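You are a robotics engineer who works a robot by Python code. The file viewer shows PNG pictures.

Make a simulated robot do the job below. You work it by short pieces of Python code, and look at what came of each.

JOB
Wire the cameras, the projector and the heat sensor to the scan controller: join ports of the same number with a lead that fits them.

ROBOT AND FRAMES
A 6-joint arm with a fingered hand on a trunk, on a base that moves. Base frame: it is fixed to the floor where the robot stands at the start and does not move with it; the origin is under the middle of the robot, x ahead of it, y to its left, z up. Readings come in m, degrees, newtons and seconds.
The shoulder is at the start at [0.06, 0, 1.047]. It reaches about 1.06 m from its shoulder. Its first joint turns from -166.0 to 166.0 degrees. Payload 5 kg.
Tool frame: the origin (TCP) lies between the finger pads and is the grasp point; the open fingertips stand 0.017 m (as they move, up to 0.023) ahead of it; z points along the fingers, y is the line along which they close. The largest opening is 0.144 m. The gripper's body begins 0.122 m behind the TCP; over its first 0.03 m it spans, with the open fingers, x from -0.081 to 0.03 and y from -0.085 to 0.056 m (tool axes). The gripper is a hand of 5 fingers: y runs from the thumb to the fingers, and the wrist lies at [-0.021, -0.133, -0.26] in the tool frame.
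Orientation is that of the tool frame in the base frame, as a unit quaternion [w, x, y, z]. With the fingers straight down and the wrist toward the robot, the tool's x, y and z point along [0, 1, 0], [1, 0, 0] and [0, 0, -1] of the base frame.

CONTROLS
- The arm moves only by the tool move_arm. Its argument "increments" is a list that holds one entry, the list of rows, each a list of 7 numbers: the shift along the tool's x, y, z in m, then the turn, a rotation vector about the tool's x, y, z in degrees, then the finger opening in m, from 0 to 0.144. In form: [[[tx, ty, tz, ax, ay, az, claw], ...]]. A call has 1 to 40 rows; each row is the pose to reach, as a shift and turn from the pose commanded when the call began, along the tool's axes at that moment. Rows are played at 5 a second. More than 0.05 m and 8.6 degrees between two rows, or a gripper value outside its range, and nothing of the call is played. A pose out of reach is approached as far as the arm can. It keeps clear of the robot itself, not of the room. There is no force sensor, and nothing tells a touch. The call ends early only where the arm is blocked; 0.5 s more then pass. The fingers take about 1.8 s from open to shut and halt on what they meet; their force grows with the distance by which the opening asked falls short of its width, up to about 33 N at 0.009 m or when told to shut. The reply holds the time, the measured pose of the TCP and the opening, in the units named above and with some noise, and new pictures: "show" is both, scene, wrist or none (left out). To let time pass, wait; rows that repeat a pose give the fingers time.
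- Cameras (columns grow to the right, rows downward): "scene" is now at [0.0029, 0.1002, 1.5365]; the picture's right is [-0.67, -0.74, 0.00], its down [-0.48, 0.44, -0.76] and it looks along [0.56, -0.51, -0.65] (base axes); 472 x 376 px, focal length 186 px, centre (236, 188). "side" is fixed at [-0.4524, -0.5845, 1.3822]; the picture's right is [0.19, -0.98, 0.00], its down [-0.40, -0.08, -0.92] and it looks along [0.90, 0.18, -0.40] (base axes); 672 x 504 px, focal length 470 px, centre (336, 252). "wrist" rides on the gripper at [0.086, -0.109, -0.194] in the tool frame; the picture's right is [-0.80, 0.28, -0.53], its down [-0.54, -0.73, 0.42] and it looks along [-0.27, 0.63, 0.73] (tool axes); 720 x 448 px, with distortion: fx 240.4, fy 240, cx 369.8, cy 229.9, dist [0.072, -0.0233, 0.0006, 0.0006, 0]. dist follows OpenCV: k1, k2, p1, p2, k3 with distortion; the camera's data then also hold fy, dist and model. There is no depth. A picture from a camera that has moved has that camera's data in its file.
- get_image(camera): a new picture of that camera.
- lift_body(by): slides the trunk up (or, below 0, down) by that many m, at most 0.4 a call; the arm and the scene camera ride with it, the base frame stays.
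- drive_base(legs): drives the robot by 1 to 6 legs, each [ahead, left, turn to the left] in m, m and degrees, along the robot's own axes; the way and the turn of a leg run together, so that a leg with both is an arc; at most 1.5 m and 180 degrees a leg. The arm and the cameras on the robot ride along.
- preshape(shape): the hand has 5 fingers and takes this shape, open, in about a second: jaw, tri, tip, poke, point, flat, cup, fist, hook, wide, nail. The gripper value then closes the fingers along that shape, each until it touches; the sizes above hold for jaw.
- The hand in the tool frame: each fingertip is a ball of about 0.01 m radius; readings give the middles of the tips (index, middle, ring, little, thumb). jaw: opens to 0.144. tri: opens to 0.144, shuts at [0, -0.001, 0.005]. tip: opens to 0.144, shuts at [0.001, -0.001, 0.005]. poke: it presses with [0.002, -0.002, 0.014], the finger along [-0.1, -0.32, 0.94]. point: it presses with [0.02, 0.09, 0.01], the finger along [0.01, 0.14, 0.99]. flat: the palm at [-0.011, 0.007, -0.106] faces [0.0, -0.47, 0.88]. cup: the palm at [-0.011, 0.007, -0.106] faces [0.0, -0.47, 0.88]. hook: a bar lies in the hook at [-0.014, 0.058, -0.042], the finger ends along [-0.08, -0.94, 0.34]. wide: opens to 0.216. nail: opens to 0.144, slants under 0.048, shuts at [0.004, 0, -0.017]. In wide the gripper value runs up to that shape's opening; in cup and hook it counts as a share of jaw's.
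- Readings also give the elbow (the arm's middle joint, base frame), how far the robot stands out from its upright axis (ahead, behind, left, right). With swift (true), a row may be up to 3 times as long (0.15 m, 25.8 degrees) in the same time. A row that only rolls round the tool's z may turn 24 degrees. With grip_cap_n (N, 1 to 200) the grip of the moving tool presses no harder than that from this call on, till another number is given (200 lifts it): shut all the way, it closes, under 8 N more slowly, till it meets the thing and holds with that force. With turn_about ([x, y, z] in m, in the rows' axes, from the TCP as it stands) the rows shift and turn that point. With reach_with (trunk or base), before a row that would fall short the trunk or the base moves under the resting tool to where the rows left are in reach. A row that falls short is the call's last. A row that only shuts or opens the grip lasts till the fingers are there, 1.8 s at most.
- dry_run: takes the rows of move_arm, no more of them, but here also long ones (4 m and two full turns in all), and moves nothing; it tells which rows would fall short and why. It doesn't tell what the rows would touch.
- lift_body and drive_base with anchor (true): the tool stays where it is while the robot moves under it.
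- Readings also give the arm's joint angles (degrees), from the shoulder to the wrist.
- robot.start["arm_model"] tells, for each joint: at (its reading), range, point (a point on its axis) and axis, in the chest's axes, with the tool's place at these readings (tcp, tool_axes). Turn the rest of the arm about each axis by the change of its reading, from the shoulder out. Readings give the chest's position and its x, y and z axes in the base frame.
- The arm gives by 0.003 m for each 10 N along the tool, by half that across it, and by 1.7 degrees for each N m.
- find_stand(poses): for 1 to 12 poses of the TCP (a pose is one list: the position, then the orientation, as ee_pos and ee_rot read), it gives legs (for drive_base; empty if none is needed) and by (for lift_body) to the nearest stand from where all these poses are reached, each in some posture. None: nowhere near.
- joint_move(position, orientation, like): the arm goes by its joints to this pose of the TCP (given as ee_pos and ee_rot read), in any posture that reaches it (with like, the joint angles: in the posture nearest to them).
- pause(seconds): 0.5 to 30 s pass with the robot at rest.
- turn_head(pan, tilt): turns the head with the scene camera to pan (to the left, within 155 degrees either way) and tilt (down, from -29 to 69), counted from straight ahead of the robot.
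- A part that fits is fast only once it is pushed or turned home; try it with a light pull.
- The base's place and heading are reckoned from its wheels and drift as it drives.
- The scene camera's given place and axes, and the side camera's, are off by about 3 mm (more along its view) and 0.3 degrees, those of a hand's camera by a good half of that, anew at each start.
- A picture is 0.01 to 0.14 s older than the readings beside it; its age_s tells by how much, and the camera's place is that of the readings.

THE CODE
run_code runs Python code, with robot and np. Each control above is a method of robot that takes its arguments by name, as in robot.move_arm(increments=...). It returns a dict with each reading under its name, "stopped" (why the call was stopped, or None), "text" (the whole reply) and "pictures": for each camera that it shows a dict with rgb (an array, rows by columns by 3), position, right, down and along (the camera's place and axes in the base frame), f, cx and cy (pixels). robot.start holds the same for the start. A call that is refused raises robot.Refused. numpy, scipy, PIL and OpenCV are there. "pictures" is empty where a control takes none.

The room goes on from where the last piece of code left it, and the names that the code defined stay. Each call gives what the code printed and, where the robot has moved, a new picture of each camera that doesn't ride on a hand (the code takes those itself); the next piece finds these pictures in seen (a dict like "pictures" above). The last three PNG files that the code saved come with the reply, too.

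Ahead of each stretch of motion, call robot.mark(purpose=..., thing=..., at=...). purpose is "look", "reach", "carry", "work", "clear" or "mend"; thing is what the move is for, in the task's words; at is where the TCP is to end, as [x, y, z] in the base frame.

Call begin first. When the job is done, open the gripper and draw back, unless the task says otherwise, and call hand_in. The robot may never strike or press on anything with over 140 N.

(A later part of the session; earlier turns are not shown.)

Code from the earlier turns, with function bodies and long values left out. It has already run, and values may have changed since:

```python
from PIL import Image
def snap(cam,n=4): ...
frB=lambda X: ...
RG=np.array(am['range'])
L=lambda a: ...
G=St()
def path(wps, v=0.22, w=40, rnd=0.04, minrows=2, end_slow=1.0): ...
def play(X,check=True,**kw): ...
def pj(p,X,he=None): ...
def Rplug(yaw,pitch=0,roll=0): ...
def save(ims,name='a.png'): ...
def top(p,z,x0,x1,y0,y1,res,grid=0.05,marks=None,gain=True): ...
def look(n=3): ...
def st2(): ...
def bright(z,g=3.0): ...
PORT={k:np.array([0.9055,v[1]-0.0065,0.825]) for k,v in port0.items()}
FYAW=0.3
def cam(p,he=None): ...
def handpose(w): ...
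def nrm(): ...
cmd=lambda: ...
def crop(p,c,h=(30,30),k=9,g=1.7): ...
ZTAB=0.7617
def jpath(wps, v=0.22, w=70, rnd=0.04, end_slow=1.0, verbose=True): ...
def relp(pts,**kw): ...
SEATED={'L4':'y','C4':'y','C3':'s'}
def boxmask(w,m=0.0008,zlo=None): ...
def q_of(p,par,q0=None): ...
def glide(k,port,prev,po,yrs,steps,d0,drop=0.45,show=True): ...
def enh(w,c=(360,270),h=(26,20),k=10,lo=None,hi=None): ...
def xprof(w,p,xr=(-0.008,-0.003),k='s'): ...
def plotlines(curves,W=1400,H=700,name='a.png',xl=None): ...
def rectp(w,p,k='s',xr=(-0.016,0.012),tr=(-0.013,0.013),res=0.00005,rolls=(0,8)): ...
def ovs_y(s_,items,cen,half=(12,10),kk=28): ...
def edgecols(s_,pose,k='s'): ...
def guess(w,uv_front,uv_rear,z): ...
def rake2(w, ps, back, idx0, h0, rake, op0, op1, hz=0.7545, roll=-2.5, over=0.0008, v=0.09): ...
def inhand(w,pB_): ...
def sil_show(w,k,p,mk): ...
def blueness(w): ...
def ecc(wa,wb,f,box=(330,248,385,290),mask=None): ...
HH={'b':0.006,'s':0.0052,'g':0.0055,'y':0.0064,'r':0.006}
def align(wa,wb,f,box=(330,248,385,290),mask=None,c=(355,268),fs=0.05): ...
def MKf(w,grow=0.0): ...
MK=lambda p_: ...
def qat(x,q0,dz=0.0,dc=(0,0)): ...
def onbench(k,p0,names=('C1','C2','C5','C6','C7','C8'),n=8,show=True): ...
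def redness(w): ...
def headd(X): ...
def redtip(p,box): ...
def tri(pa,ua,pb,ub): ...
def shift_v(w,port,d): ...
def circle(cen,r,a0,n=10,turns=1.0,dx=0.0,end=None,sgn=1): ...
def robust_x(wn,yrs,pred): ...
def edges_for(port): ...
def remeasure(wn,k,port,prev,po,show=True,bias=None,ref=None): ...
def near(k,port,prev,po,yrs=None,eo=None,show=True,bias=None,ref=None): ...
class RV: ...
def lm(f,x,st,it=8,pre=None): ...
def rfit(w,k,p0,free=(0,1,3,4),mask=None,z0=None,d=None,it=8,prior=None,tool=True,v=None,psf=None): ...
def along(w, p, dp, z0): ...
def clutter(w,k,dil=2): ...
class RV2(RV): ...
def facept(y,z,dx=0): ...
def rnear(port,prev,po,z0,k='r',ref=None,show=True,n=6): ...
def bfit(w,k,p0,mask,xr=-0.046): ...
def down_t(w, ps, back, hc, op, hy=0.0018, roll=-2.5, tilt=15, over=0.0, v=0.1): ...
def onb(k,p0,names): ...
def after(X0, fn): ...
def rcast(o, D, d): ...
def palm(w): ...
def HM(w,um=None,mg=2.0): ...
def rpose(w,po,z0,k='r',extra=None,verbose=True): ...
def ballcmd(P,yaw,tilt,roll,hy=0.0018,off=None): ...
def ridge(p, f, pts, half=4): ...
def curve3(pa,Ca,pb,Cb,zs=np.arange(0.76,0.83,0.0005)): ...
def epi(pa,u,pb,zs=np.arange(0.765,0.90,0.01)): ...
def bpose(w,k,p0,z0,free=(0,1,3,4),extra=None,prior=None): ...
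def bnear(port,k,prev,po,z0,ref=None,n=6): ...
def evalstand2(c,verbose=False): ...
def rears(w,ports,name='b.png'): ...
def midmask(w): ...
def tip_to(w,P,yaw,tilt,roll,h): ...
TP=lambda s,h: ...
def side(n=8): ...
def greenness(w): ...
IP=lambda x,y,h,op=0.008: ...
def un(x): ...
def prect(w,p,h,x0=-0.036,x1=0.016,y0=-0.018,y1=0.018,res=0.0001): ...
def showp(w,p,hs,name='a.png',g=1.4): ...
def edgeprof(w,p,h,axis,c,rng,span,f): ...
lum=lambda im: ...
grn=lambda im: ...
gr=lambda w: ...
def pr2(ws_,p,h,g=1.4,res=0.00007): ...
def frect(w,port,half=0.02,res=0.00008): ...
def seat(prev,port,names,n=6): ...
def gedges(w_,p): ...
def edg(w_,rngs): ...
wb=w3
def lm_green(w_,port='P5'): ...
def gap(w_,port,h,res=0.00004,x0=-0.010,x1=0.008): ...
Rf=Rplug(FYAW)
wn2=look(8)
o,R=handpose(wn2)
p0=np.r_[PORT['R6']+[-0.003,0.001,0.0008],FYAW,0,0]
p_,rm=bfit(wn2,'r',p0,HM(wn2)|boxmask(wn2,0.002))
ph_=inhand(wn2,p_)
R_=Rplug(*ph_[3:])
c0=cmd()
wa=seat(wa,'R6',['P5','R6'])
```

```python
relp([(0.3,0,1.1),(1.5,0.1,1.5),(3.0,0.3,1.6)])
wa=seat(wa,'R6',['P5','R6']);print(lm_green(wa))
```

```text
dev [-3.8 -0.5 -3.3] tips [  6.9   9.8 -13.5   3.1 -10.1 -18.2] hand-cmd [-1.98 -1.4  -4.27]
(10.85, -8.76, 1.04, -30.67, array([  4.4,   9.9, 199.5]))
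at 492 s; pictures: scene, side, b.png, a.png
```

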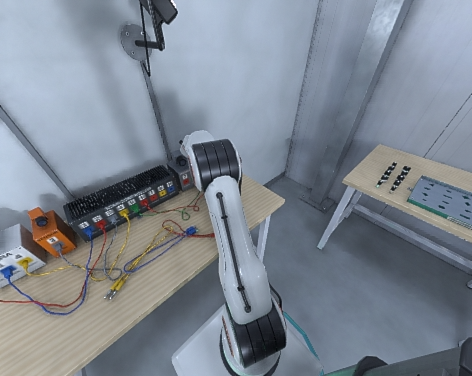

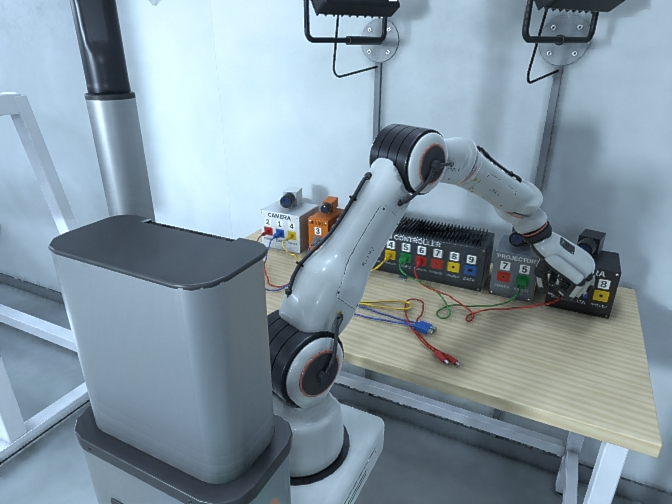

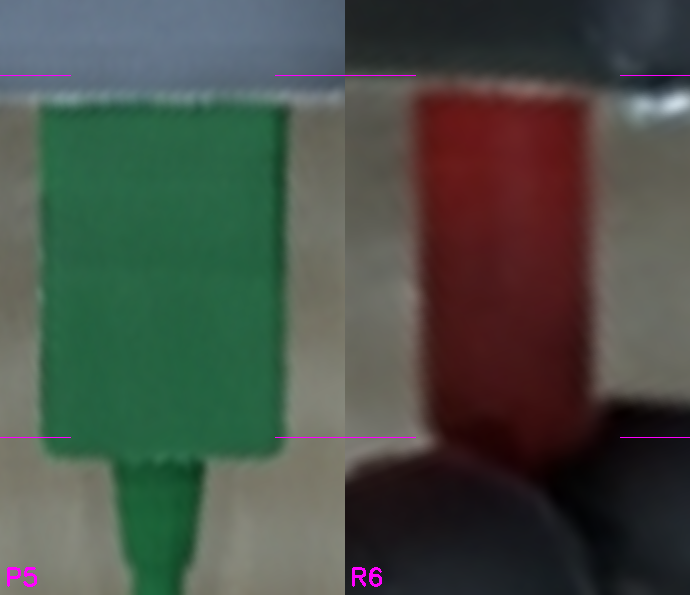

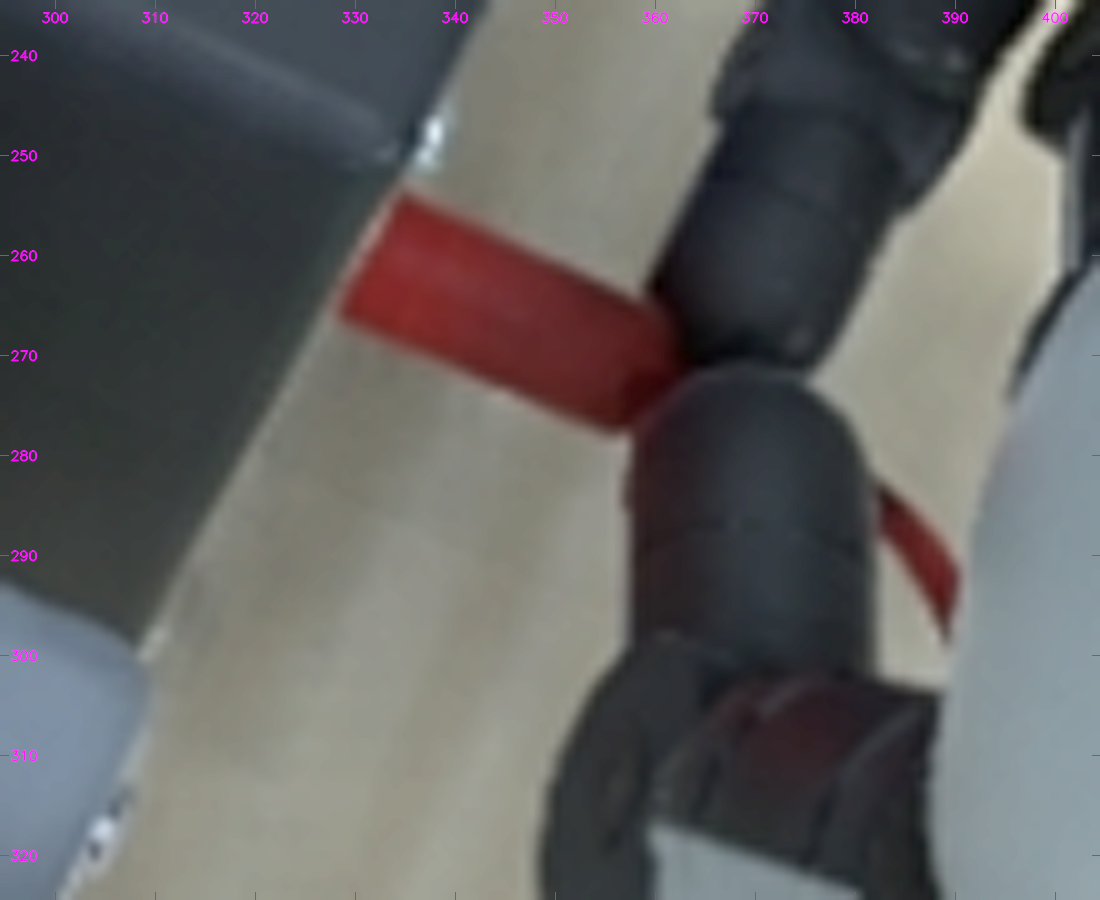

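```python
robot.mark(purpose='work',thing='light pull on red power plug in right camera port 6',at=L(frB(G.cp-0.012*nrm())))
relp([(-3.7,-0.5,-1.8),(-7.5,-1.0,-3.6)])
relp([(-2,0,0),(-4.4,0,0)],grip_cap_n=4)
wn=seat(wa,'R6',['P5','R6']);print(lm_green(wn))
```

```text
dev [ 7.7  1.3 -0. ] tips [  5.3   7.7 -15.    2.6 -11.1 -17.2] hand-cmd [9.53 0.31 0.54]
(11.21, -8.41, 1.4, -28.4, array([  0.5,  11.4, 201. ]))
at 493 s; pictures: scene, side, b.png, a.png
```

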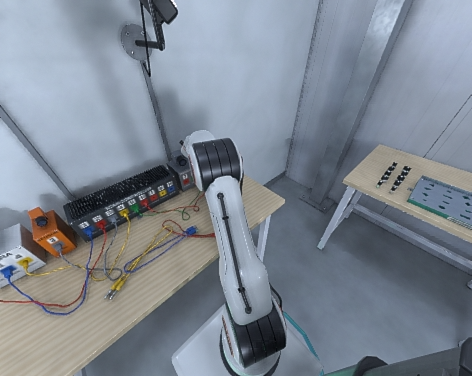

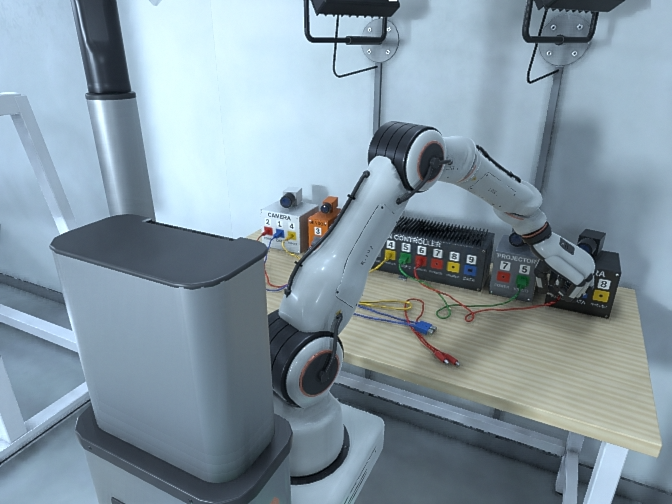

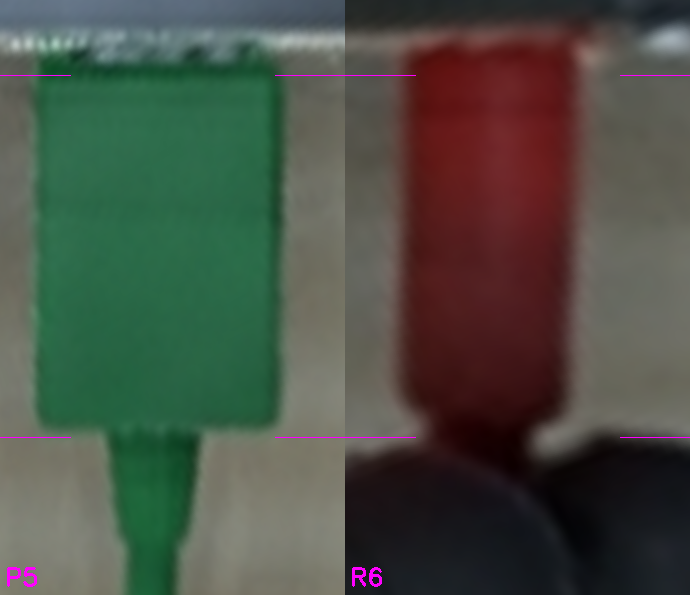

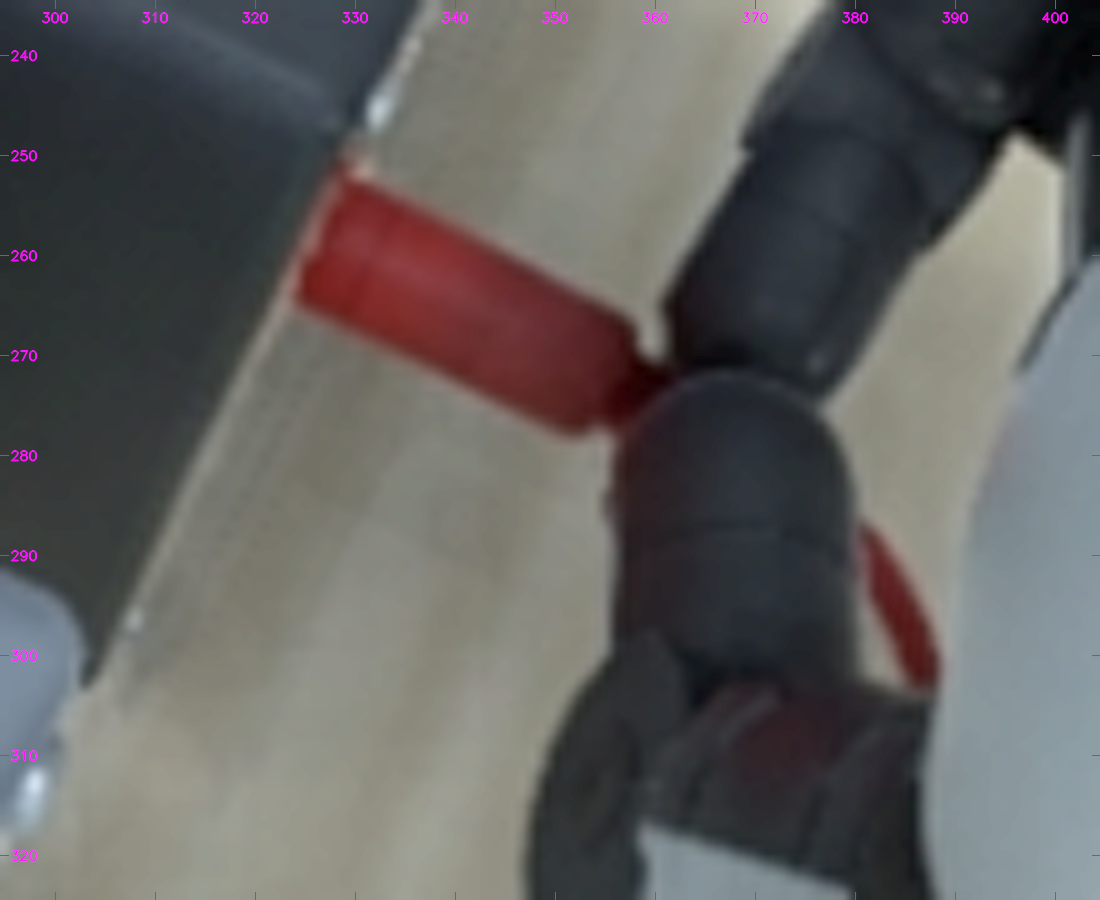

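```python
SEATED['R6']='r'
P=PORT['P5']+Rf@np.array([-0.0402,-0.0002,0.0046])
t=tip_to(wn,P,FYAW,13,0.0,[0.0036,0.0,0.0167]);t[:3]+=(handpose(wn)[0]-G.cp)-np.array([0.0056,-0.0003,0.0004])
c0=cmd();print(t-c0)
a=c0.copy();a[:3]+=0.002*nrm()
robot.mark(purpose='clear',thing='red power plug in right camera port 6',at=L(frB(a[:3]+[0,0,0.025])))
play([[*a,0.018]],grip_cap_n=5)
X=path([[a[0]-0.004,a[1],a[2]+0.028,*a[3:],0.018],[t[0]-0.004,t[1],t[2]+0.028,*t[3:],0.018],[*t,0.018]],v=0.13,rnd=0.016,end_slow=1.2)
robot.mark(purpose='mend',thing='green video plug in projector port 5',at=L(frB(t[:3])))
play(X)
wn2=look(8);st2();wn2['corr']=wn['corr'].copy()
print(lm_green(wn2));o,R=handpose(wn2)
for tp in G.tips*[1,-1,-1]: print(((o+R@tp-PORT['P5'])*1000).round(1))
rears(wn2,['P5'],'b.png');Image.fromarray(crop(wn2,(350,275),(50,40),10,1.6)).save('a.png')
```

```text
[ 0.0033  0.0919 -0.0013 -0.2343  0.3465 -1.5831]
t 496.1 tcp [ 0.8705 -0.6295  0.8078] [ 0.4  12.91 -0.14] dev mm [ 5.8 -0.7  0. ] [ 0.57 -0.19  0.21] open 0.0177 tips [  3.4  19.9 -14.5   2.9 -19.9 -16.6]
(10.19, -8.39, 0.9, -29.19, array([  1. , 106.6, 197.2]))
[-37.7 -21.7   2.6]
[-38.9  18.1   4.6]
at 496 s; pictures: scene, side, b.png, a.png
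```

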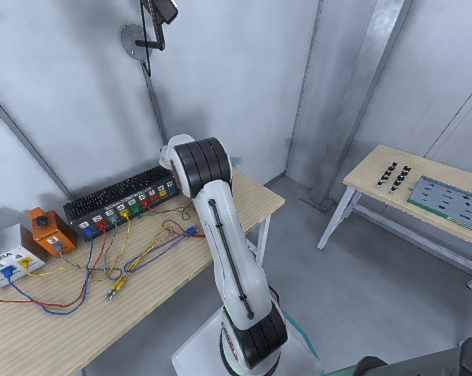

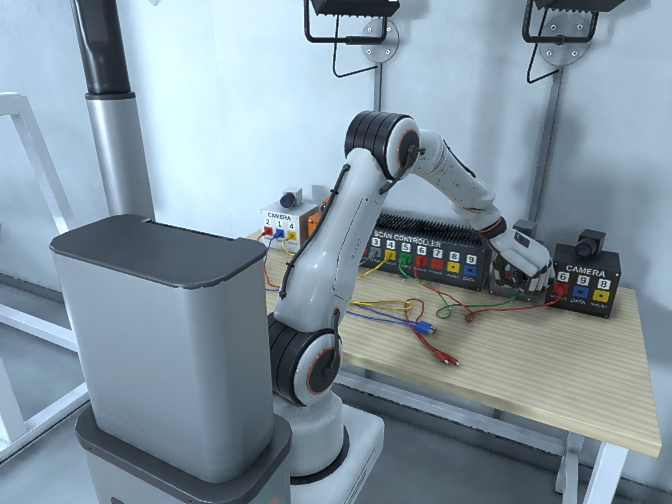

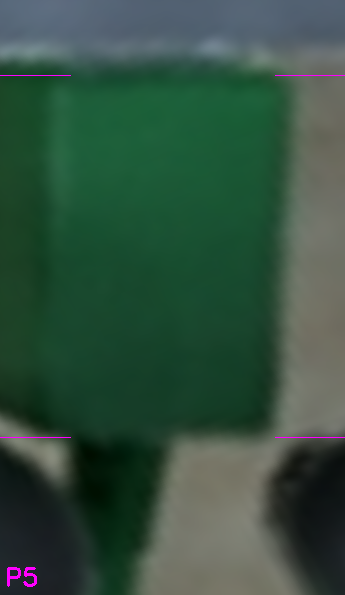

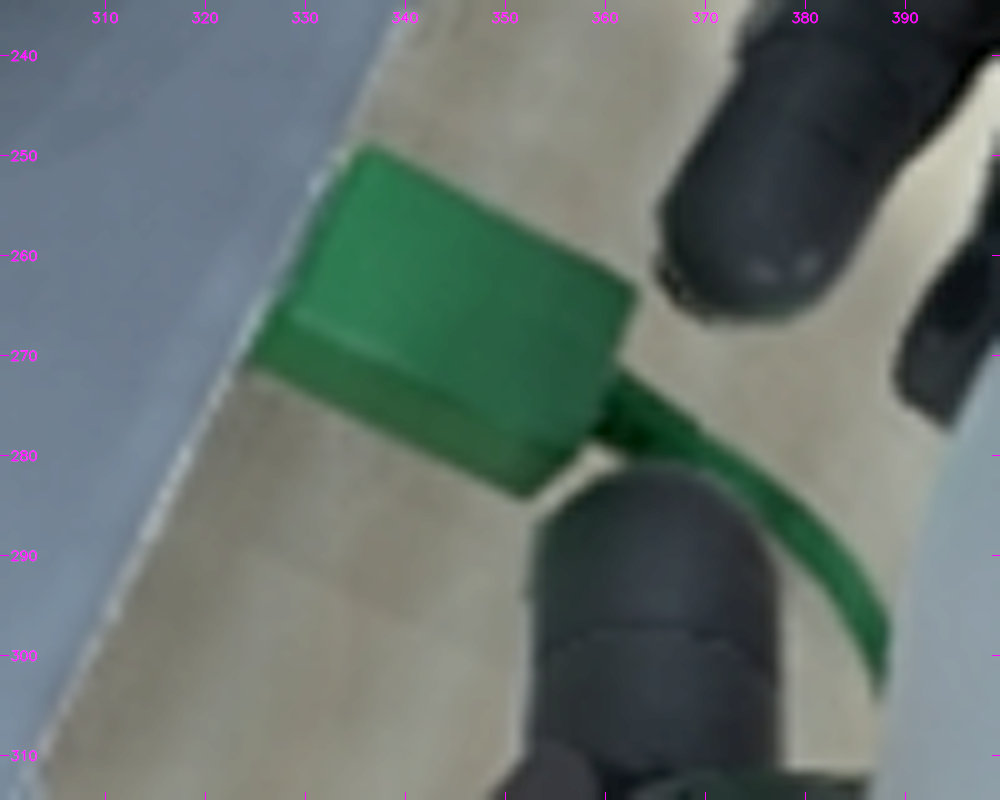

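```python
robot.mark(purpose='work',thing='press green video plug home in projector port 5',at=L(frB(G.cp+0.005*nrm())))
c0=cmd();c0[:3]+=Rf@np.array([-0.5,0.2,1.2])/1000
play([[*c0,0.0]],grip_cap_n=6)
relp([(1.2,0.1,0.2),(3,0.4,0.4),(5,0.7,0.6),(6.2,0.9,0.6)],grip_cap_n=14)
wa=look(8);wa['corr']=wn2['corr'].copy();st2();print(lm_green(wa))
rears(wa,['P5'],'b.png');Image.fromarray(crop(wa,(350,275),(50,40),10,1.6)).save('a.png')
```

```text
t 498.1 tcp [ 0.8699 -0.6298  0.8094] [-0.13 13.09 -0.02] dev mm [-0.5 -2.2 -0.1] [ 0.04 -0.01  0.33] open 0.0004 tips [  5.3   8.1 -15.6   3.5 -13.1 -18.1]
(10.97, -9.02, 0.98, -30.45, array([  0.6, 105.5, 199.2]))
at 498 s; pictures: scene, side, b.png, a.png
```

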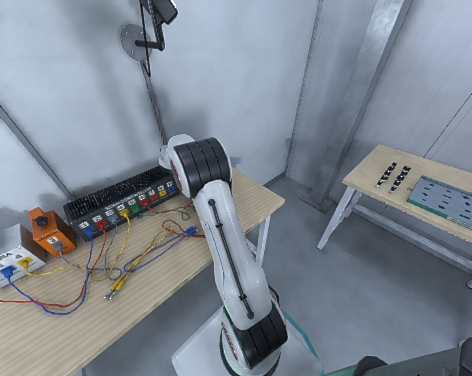

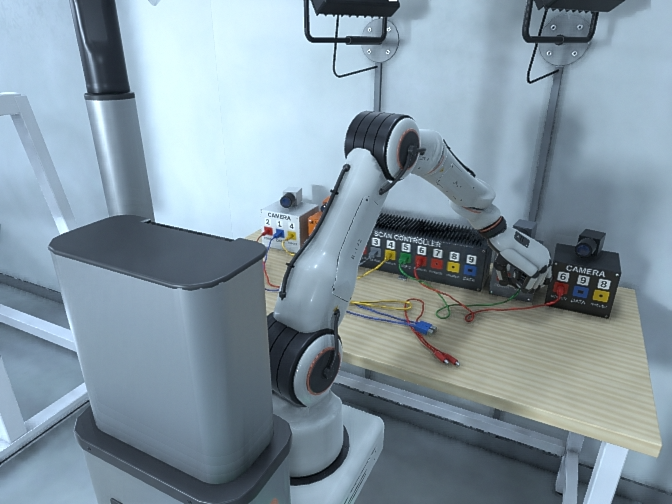

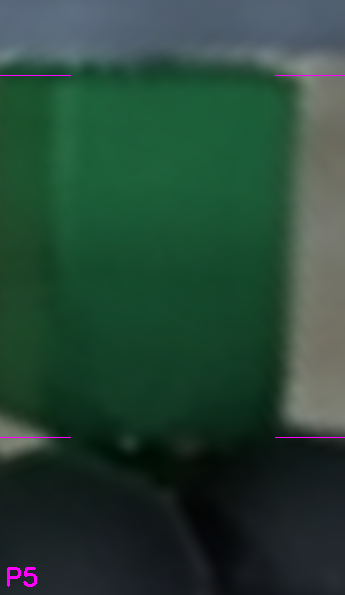

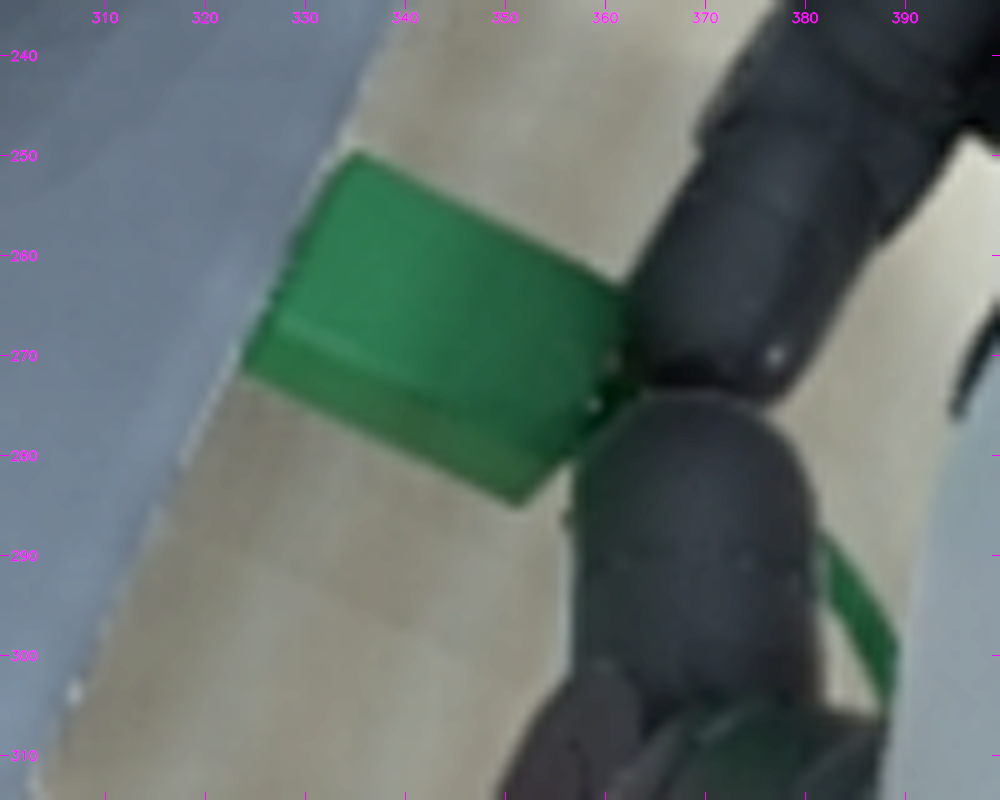

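```python
relp([(-1.5,-0.1,1.5),(-1.5,-0.2,3.0),(-0.3,-0.1,3.9)])
wa=look(8);wa['corr']=wn2['corr'].copy();st2();print(lm_green(wa))
rears(wa,['P5'],'b.png');Image.fromarray(crop(wa,(350,275),(50,40),10,1.6)).save('a.png')
```

```text
t 499.0 tcp [ 0.8699 -0.6281  0.8119] [ 0.02 12.97 -0.02] dev mm [-0.3 -0.4 -1.5] [ 0.19 -0.13  0.33] open 0.0 tips [  5.3   8.1 -15.6   2.9 -11.6 -18.7]
(12.15, -8.14, 2.0, -30.79, array([  0.8, 107.3, 201.6]))
at 499 s; pictures: scene, side, b.png, a.png
```

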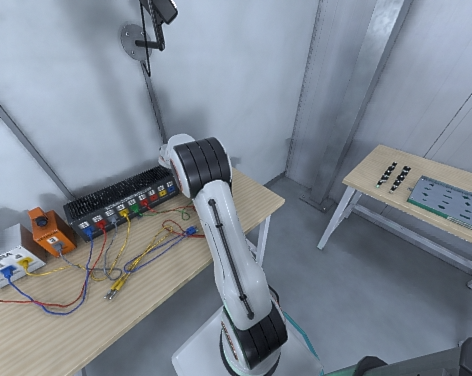

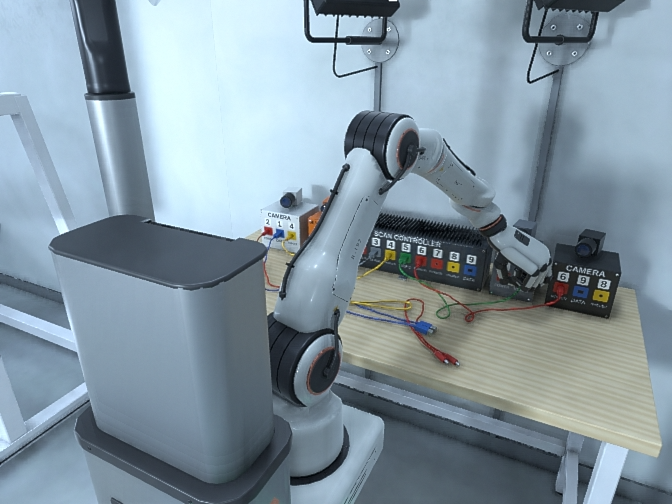

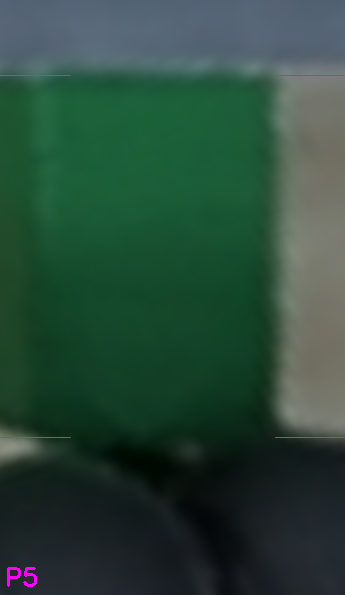

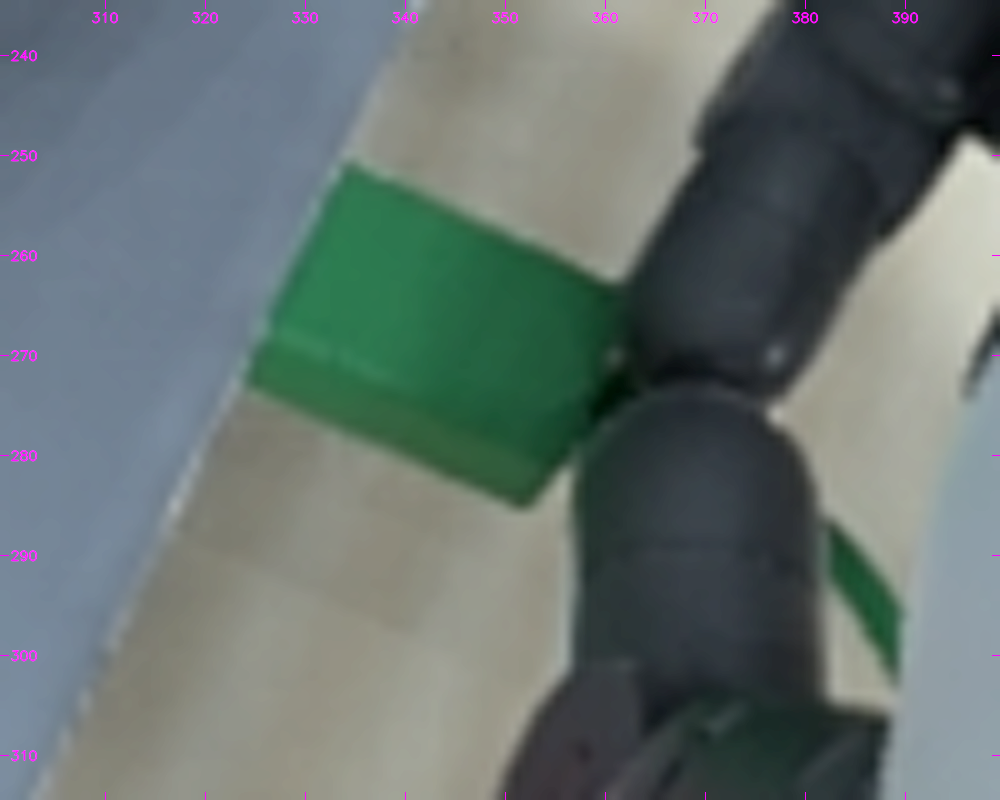

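```python
robot.mark(purpose='work',thing='light pull on green video plug in projector port 5',at=L(frB(G.cp-0.010*nrm())))
relp([(-3,-0.3,-0.7),(-6,-0.6,-1.4)])
relp([(-1.8,0,0),(-3.6,0,0)],grip_cap_n=4)
wa=look(8);wa['corr']=wn2['corr'].copy();st2();print(lm_green(wa))
Image.fromarray(crop(wa,(350,275),(50,40),8,1.6)).save('a.png')
s_=side(12);save([crop(s_,(440,325),(85,50),8,1.15)],'b.png')
sc=snap('scene',10);Image.fromarray(top(sc,ZTAB+0.003,0.50,0.92,-0.62,-0.06,0.0004)).save('c.png')
```

```text
t 500.5 tcp [ 0.8651 -0.6276  0.813 ] [ 0.28 13.1  -0.16] dev mm [4.6 0.8 0.9] [0.45 0.   0.2 ] open 0.0 tips [  4.8   7.2 -15.1   2.3 -11.7 -17.9]
(10.8, -8.51, 1.15, -28.61, array([ -5. , 108.5, 202.5]))
at 500 s; pictures: scene, side, a.png, b.png, c.png
```

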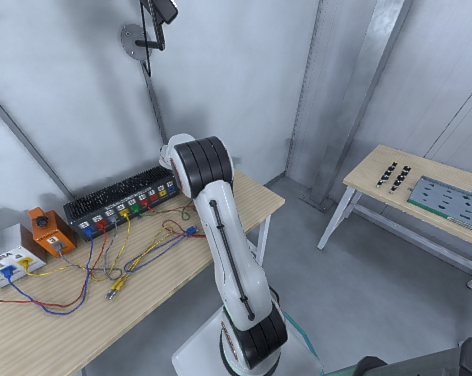

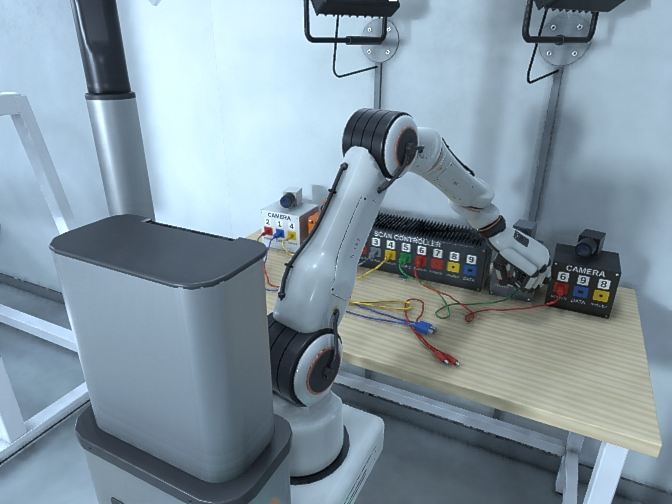

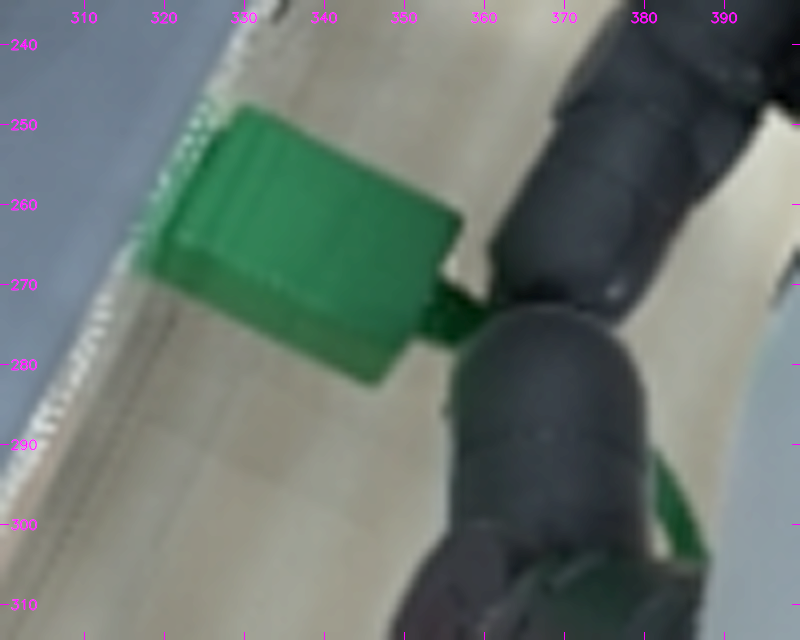

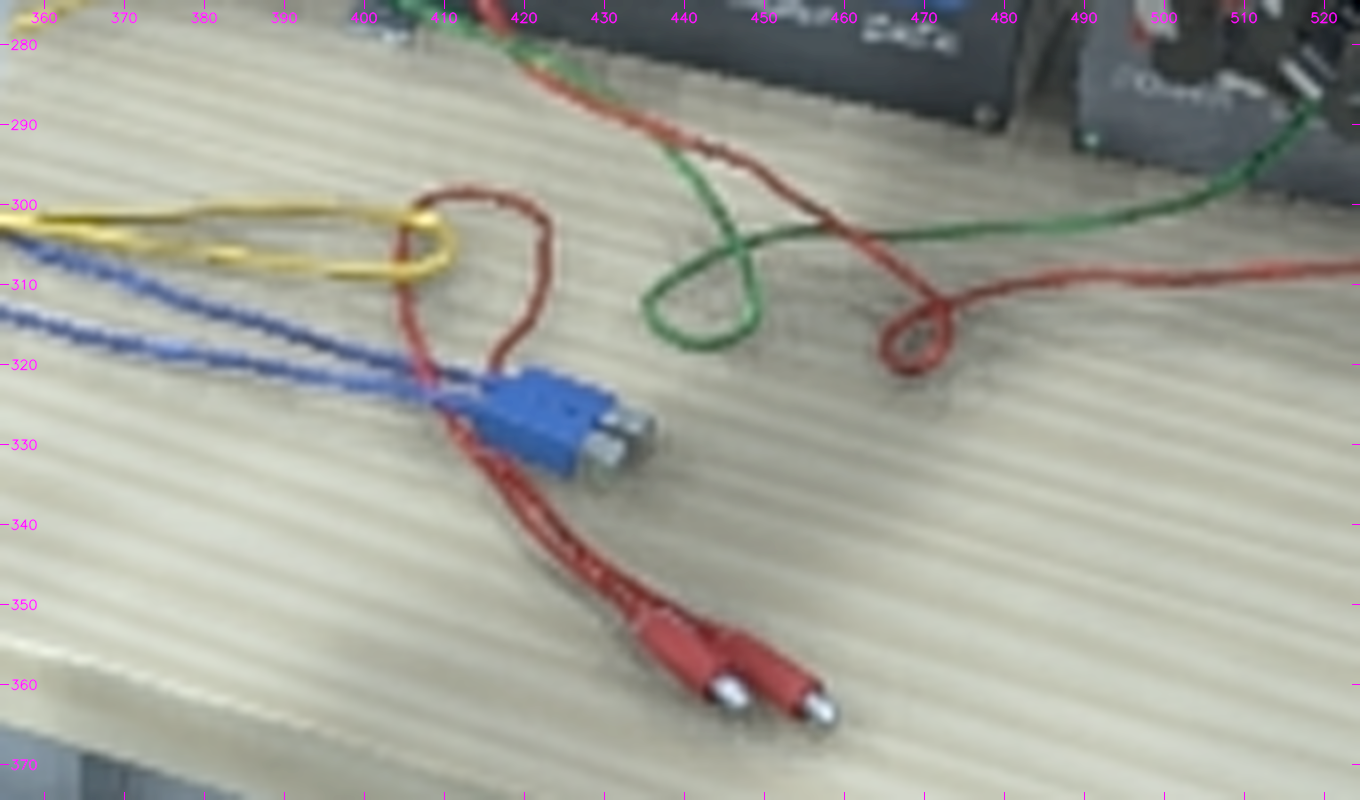

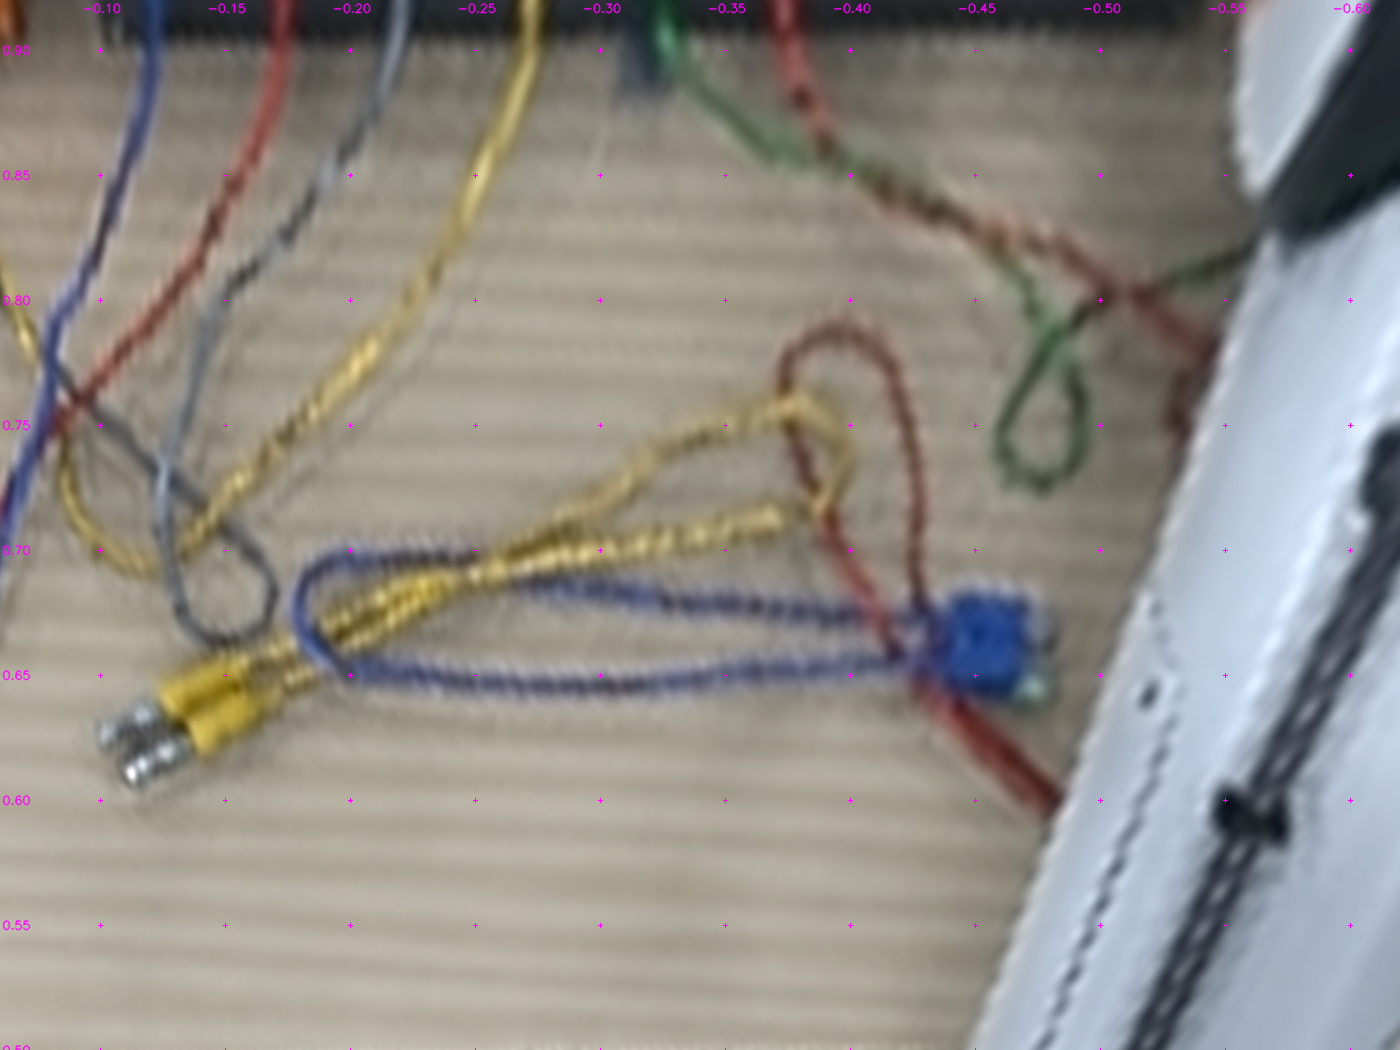

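```python
zb=ZTAB+HH['b']
print(np.array(G.r['fingertips'])*1000,RG)
OFF=np.array([0.003,-0.001,-0.0005])
hv=ballcmd([0.650,-0.482,ZTAB+0.045],-88,10,-2);print(hv)
c0=cmd()
X=after(np.array([[*c0,0.018]]),lambda:jpath([[c0[0]-0.008,c0[1],c0[2]+0.028,*c0[3:],0.02],[0.74,-0.55,0.835,-45,11,-1,0.024],[*hv,0.025]],v=0.18,w=50,rnd=0.04))
print(X.round(3))
for tl in (13,8,3):
    print(tl,after(X,lambda:jpath([[*ballcmd([0.647,-0.435,ZTAB+0.012],-90,tl,-2),0.025]]))[-1])
```

```text
[[   4.8    7.2  -15.1]
 [ -12.2   -3.   -84.2]
 [ -36.5   -6.8  -92.5]
 [ -51.6   -8.2 -100.3]
 [   2.3  -11.7  -17.9]] [[-164.  164.]
 [ -84.  118.]
 [   0.    0.]
 [   2.  147.]
 [-164.  164.]
 [-164.  164.]
 [-172.  172.]]
[  0.6445  -0.4799   0.7896 -88.      10.      -2.    ]
rows 17 max turn 7.6 tilt 10.0 13.0 roll -2.0 1.0 {'err': np.float64(0.0), 'smin': np.float64(0.094), 'dq': array([1., 2., 0., 1., 3., 5., 5.]), 'q': array([  5.,  29.,   0.,  96., -50., 115., 142.]), 'lo': array([  4.,  24.,   0.,  93., -64.,  56.,  94.]), 'hi': array([ 13.,  29.,   0.,  96., -50., 115., 142.])}
[[  0.861  -0.628   0.812  -0.17   13.1    -0.353   0.018]
 [  0.859  -0.628   0.817  -0.166  13.094  -0.36    0.018]
 [  0.854  -0.628   0.831  -0.599  13.058  -0.294   0.019]
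 [  0.839  -0.619   0.838  -5.524  12.708   0.451   0.02 ]
 [  0.824  -0.609   0.839 -11.03   12.282   1.034   0.021]
 [  0.81   -0.599   0.838 -16.604  11.849   1.331   0.022]
 [  0.796  -0.589   0.838 -22.237  11.455   1.355   0.022]
 [  0.782  -0.579   0.837 -27.927  11.137   1.115   0.023]
 [  0.767  -0.569   0.836 -33.716  10.937   0.656   0.023]
 [  0.752  -0.558   0.834 -39.994  10.883   0.34    0.023]
 [  0.736  -0.547   0.831 -46.849  10.882   0.301   0.024]
 [  0.719  -0.535   0.825 -54.146  10.785   0.556   0.024]
 [  0.702  -0.522   0.817 -61.589  10.48    0.945   0.024]
 [  0.686  -0.51    0.809 -69.117  10.124   0.855   0.025]
 [  0.669  -0.498   0.801 -76.728   9.875   0.146   0.025]
 [  0.655  -0.488   0.795 -82.97    9.85   -0.886   0.025]
 [  0.647  -0.482   0.791 -86.739   9.946  -1.697   0.025]
 [  0.645  -0.48    0.79  -88.     10.     -2.      0.025]]
rows 4 max turn 1.4 tilt 10.0 13.0 roll -2.0 -2.0 {'err': np.float64(0.0001), 'smin': np.float64(0.103), 'dq': array([2., 1., 0., 1., 2., 2., 4.]), 'q': array([ -1.,  31.,   0.,  98., -46., 110., 153.]), 'lo': array([ -1.,  29.,   0.,  96., -50., 110., 142.]), 'hi': array([  5.,  31.,   0.,  98., -46., 115., 153.])}
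13 [  0.6416  -0.4338   0.7566 -90.      13.      -2.       0.025 ]
rows 4 max turn 1.2 tilt 8.0 10.0 roll -2.0 -2.0 {'err': np.float64(0.0001), 'smin': np.float64(0.103), 'dq': array([1., 1., 0., 1., 3., 2., 2.]), 'q': array([  1.,  31.,   0.,  98., -43., 110., 148.]), 'lo': array([  1.,  29.,   0.,  96., -50., 110., 142.]), 'hi': array([  5.,  31.,   0.,  98., -43., 115., 148.])}
8 [  0.6416  -0.4322   0.7567 -90.       8.      -2.       0.025 ]
rows 4 max turn 3.0 tilt 3.0 9.0 roll -2.0 -2.0 {'err': np.float64(0.0001), 'smin': np.float64(0.103), 'dq': array([1., 1., 0., 0., 4., 2., 0.]), 'q': array([  3.,  31.,   0.,  97., -41., 111., 143.]), 'lo': array([  3.,  29.,   0.,  96., -50., 111., 142.]), 'hi': array([  5.,  31.,   0.,  97., -41., 115., 143.])}
3 [  0.6416  -0.4307   0.7569 -90.       3.      -2.       0.025 ]
at 500 s; pictures: none, as the robot has not moved
```

```python
robot.mark(purpose='clear',thing='green video plug in projector port 5',at=L(frB(X[2][:3])))
play(X[:1],grip_cap_n=5)
robot.mark(purpose='reach',thing='blue data lead, first plug',at=L(frB(hv[:3])))
play(X[1:])
w1=look(12);st2()
Image.fromarray(bright(w1['rgb'],1.5)).resize((1440,896),Image.BICUBIC).save('b.png')
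save([top(w1,ZTAB+0.008,0.53,0.73,-0.58,-0.36,0.0002,grid=0.01)],'a.png')
```

```text
t 505.7 tcp [ 0.648  -0.4796  0.7901] [-87.61  10.12  -2.14] dev mm [3.4 0.4 0.5] [ 0.39  0.12 -0.14] open 0.0245 tips [  4.1  22.5 -16.6   2.7 -22.1 -18.8]
at 506 s; pictures: scene, side, b.png, a.png
```

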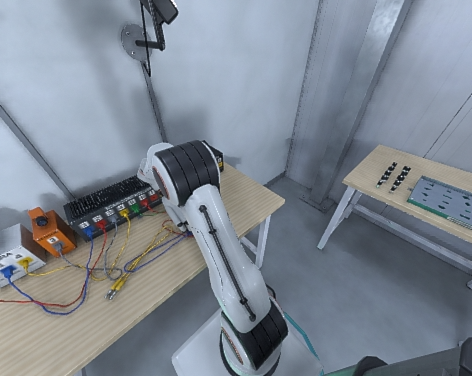

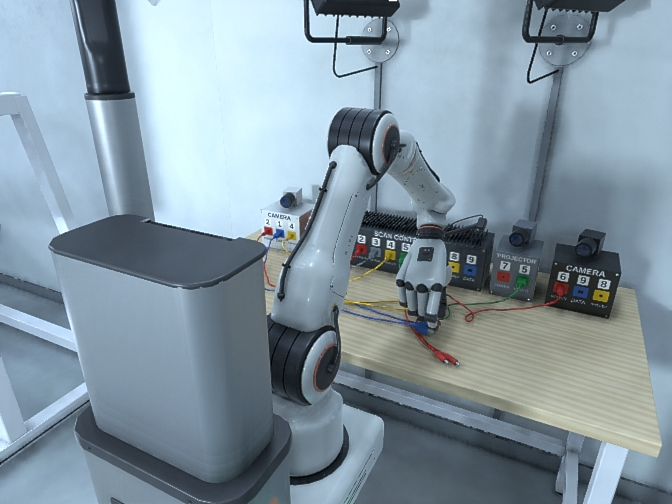

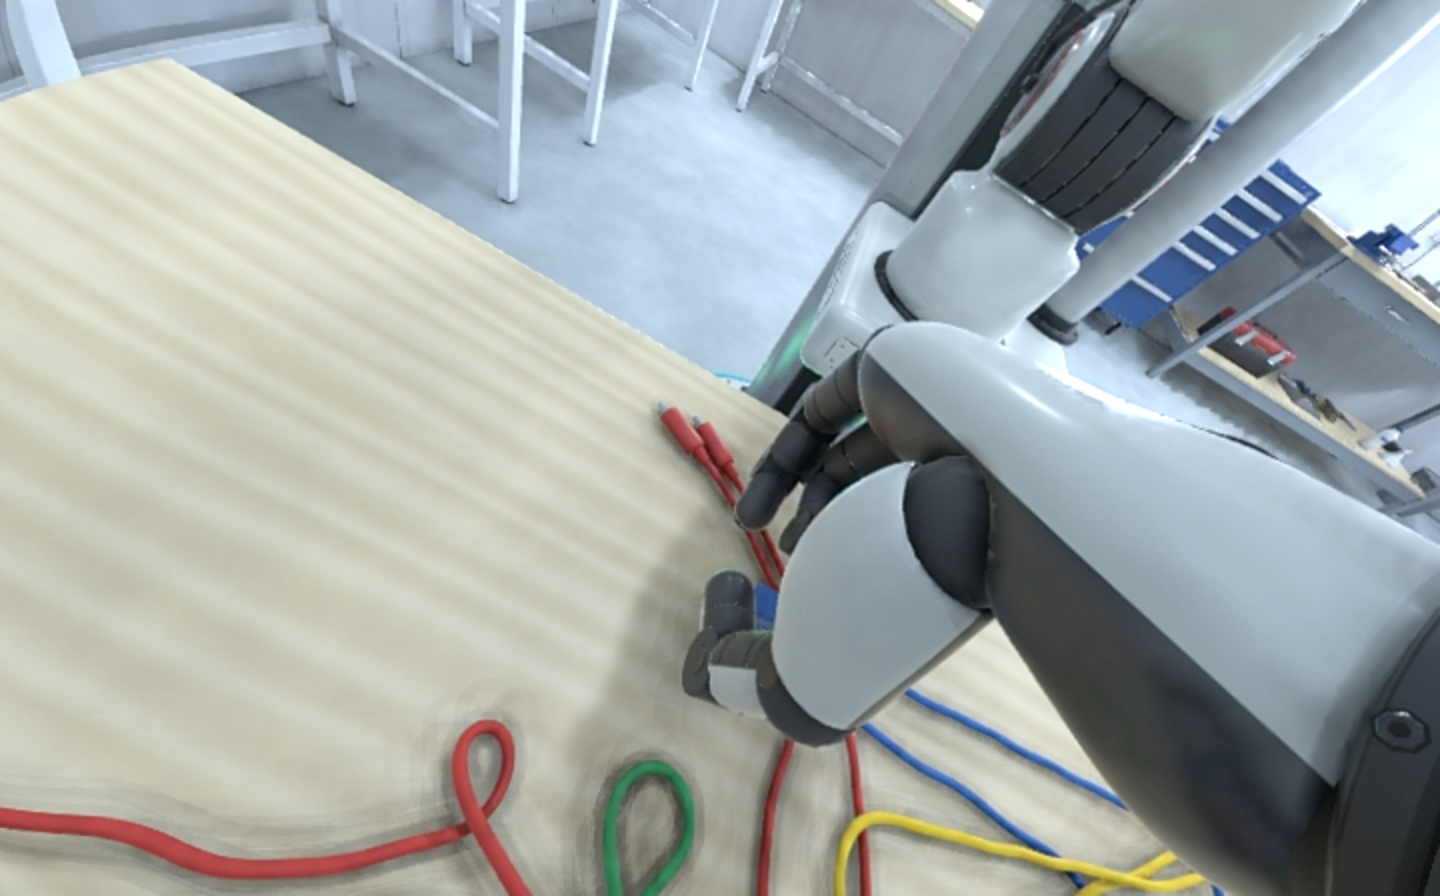

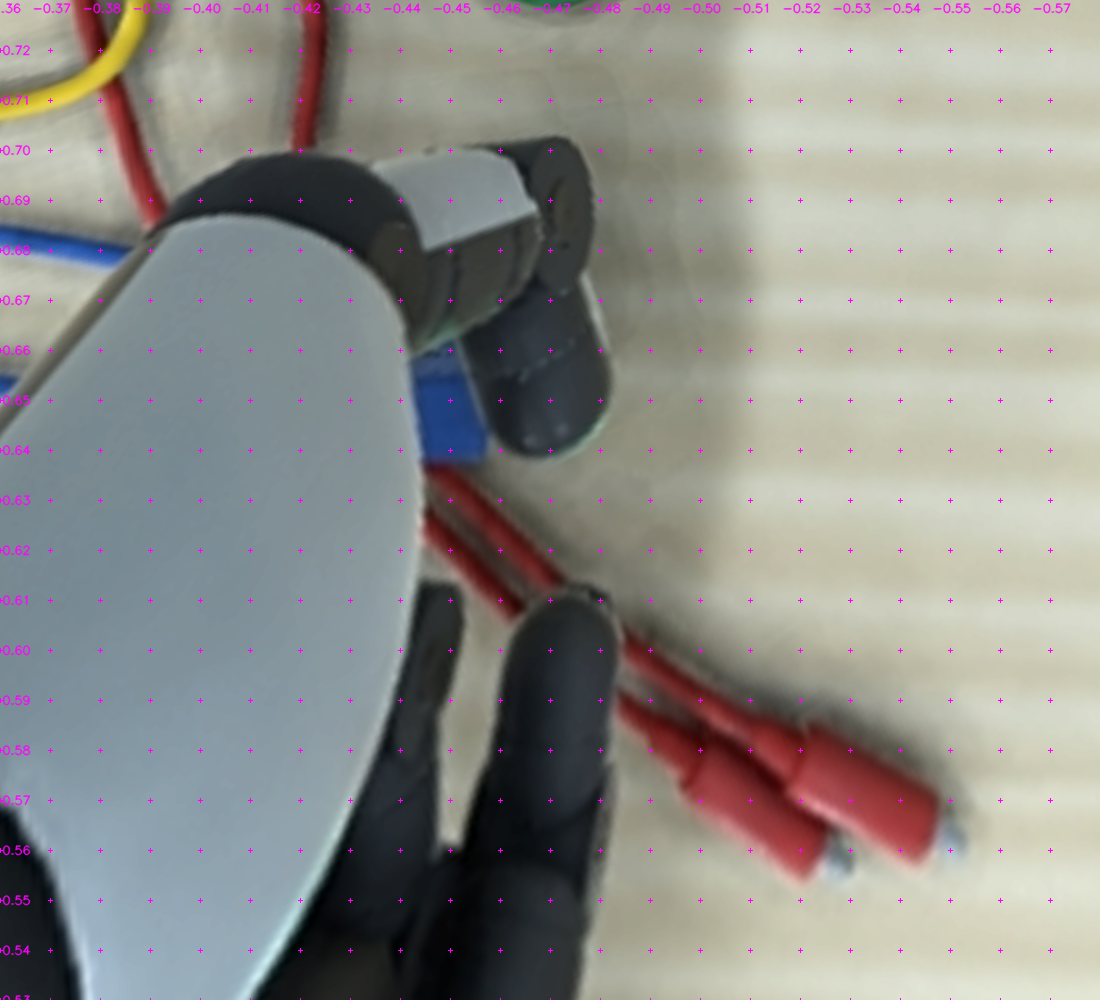

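```python
uvb=pj(wb,[0.657,-0.45,ZTAB+0.008]);print(uvb,cam(wb)[0])
save([crop(wb,tuple(uvb.astype(int)),(45,45),8,1.5),crop(s_,(423,327),(20,20),18,1.15)],'a.png')
save([top(wb,ZTAB+0.013,0.61,0.71,-0.49,-0.38,0.00016,grid=0.01),top(s_,ZTAB+0.013,0.61,0.71,-0.49,-0.38,0.00016,grid=0.01)],'b.png')
```

```text
[590.3821 400.4947] [ 0.8982 -0.6015  0.9659]
at 506 s; pictures: a.png, b.png
```

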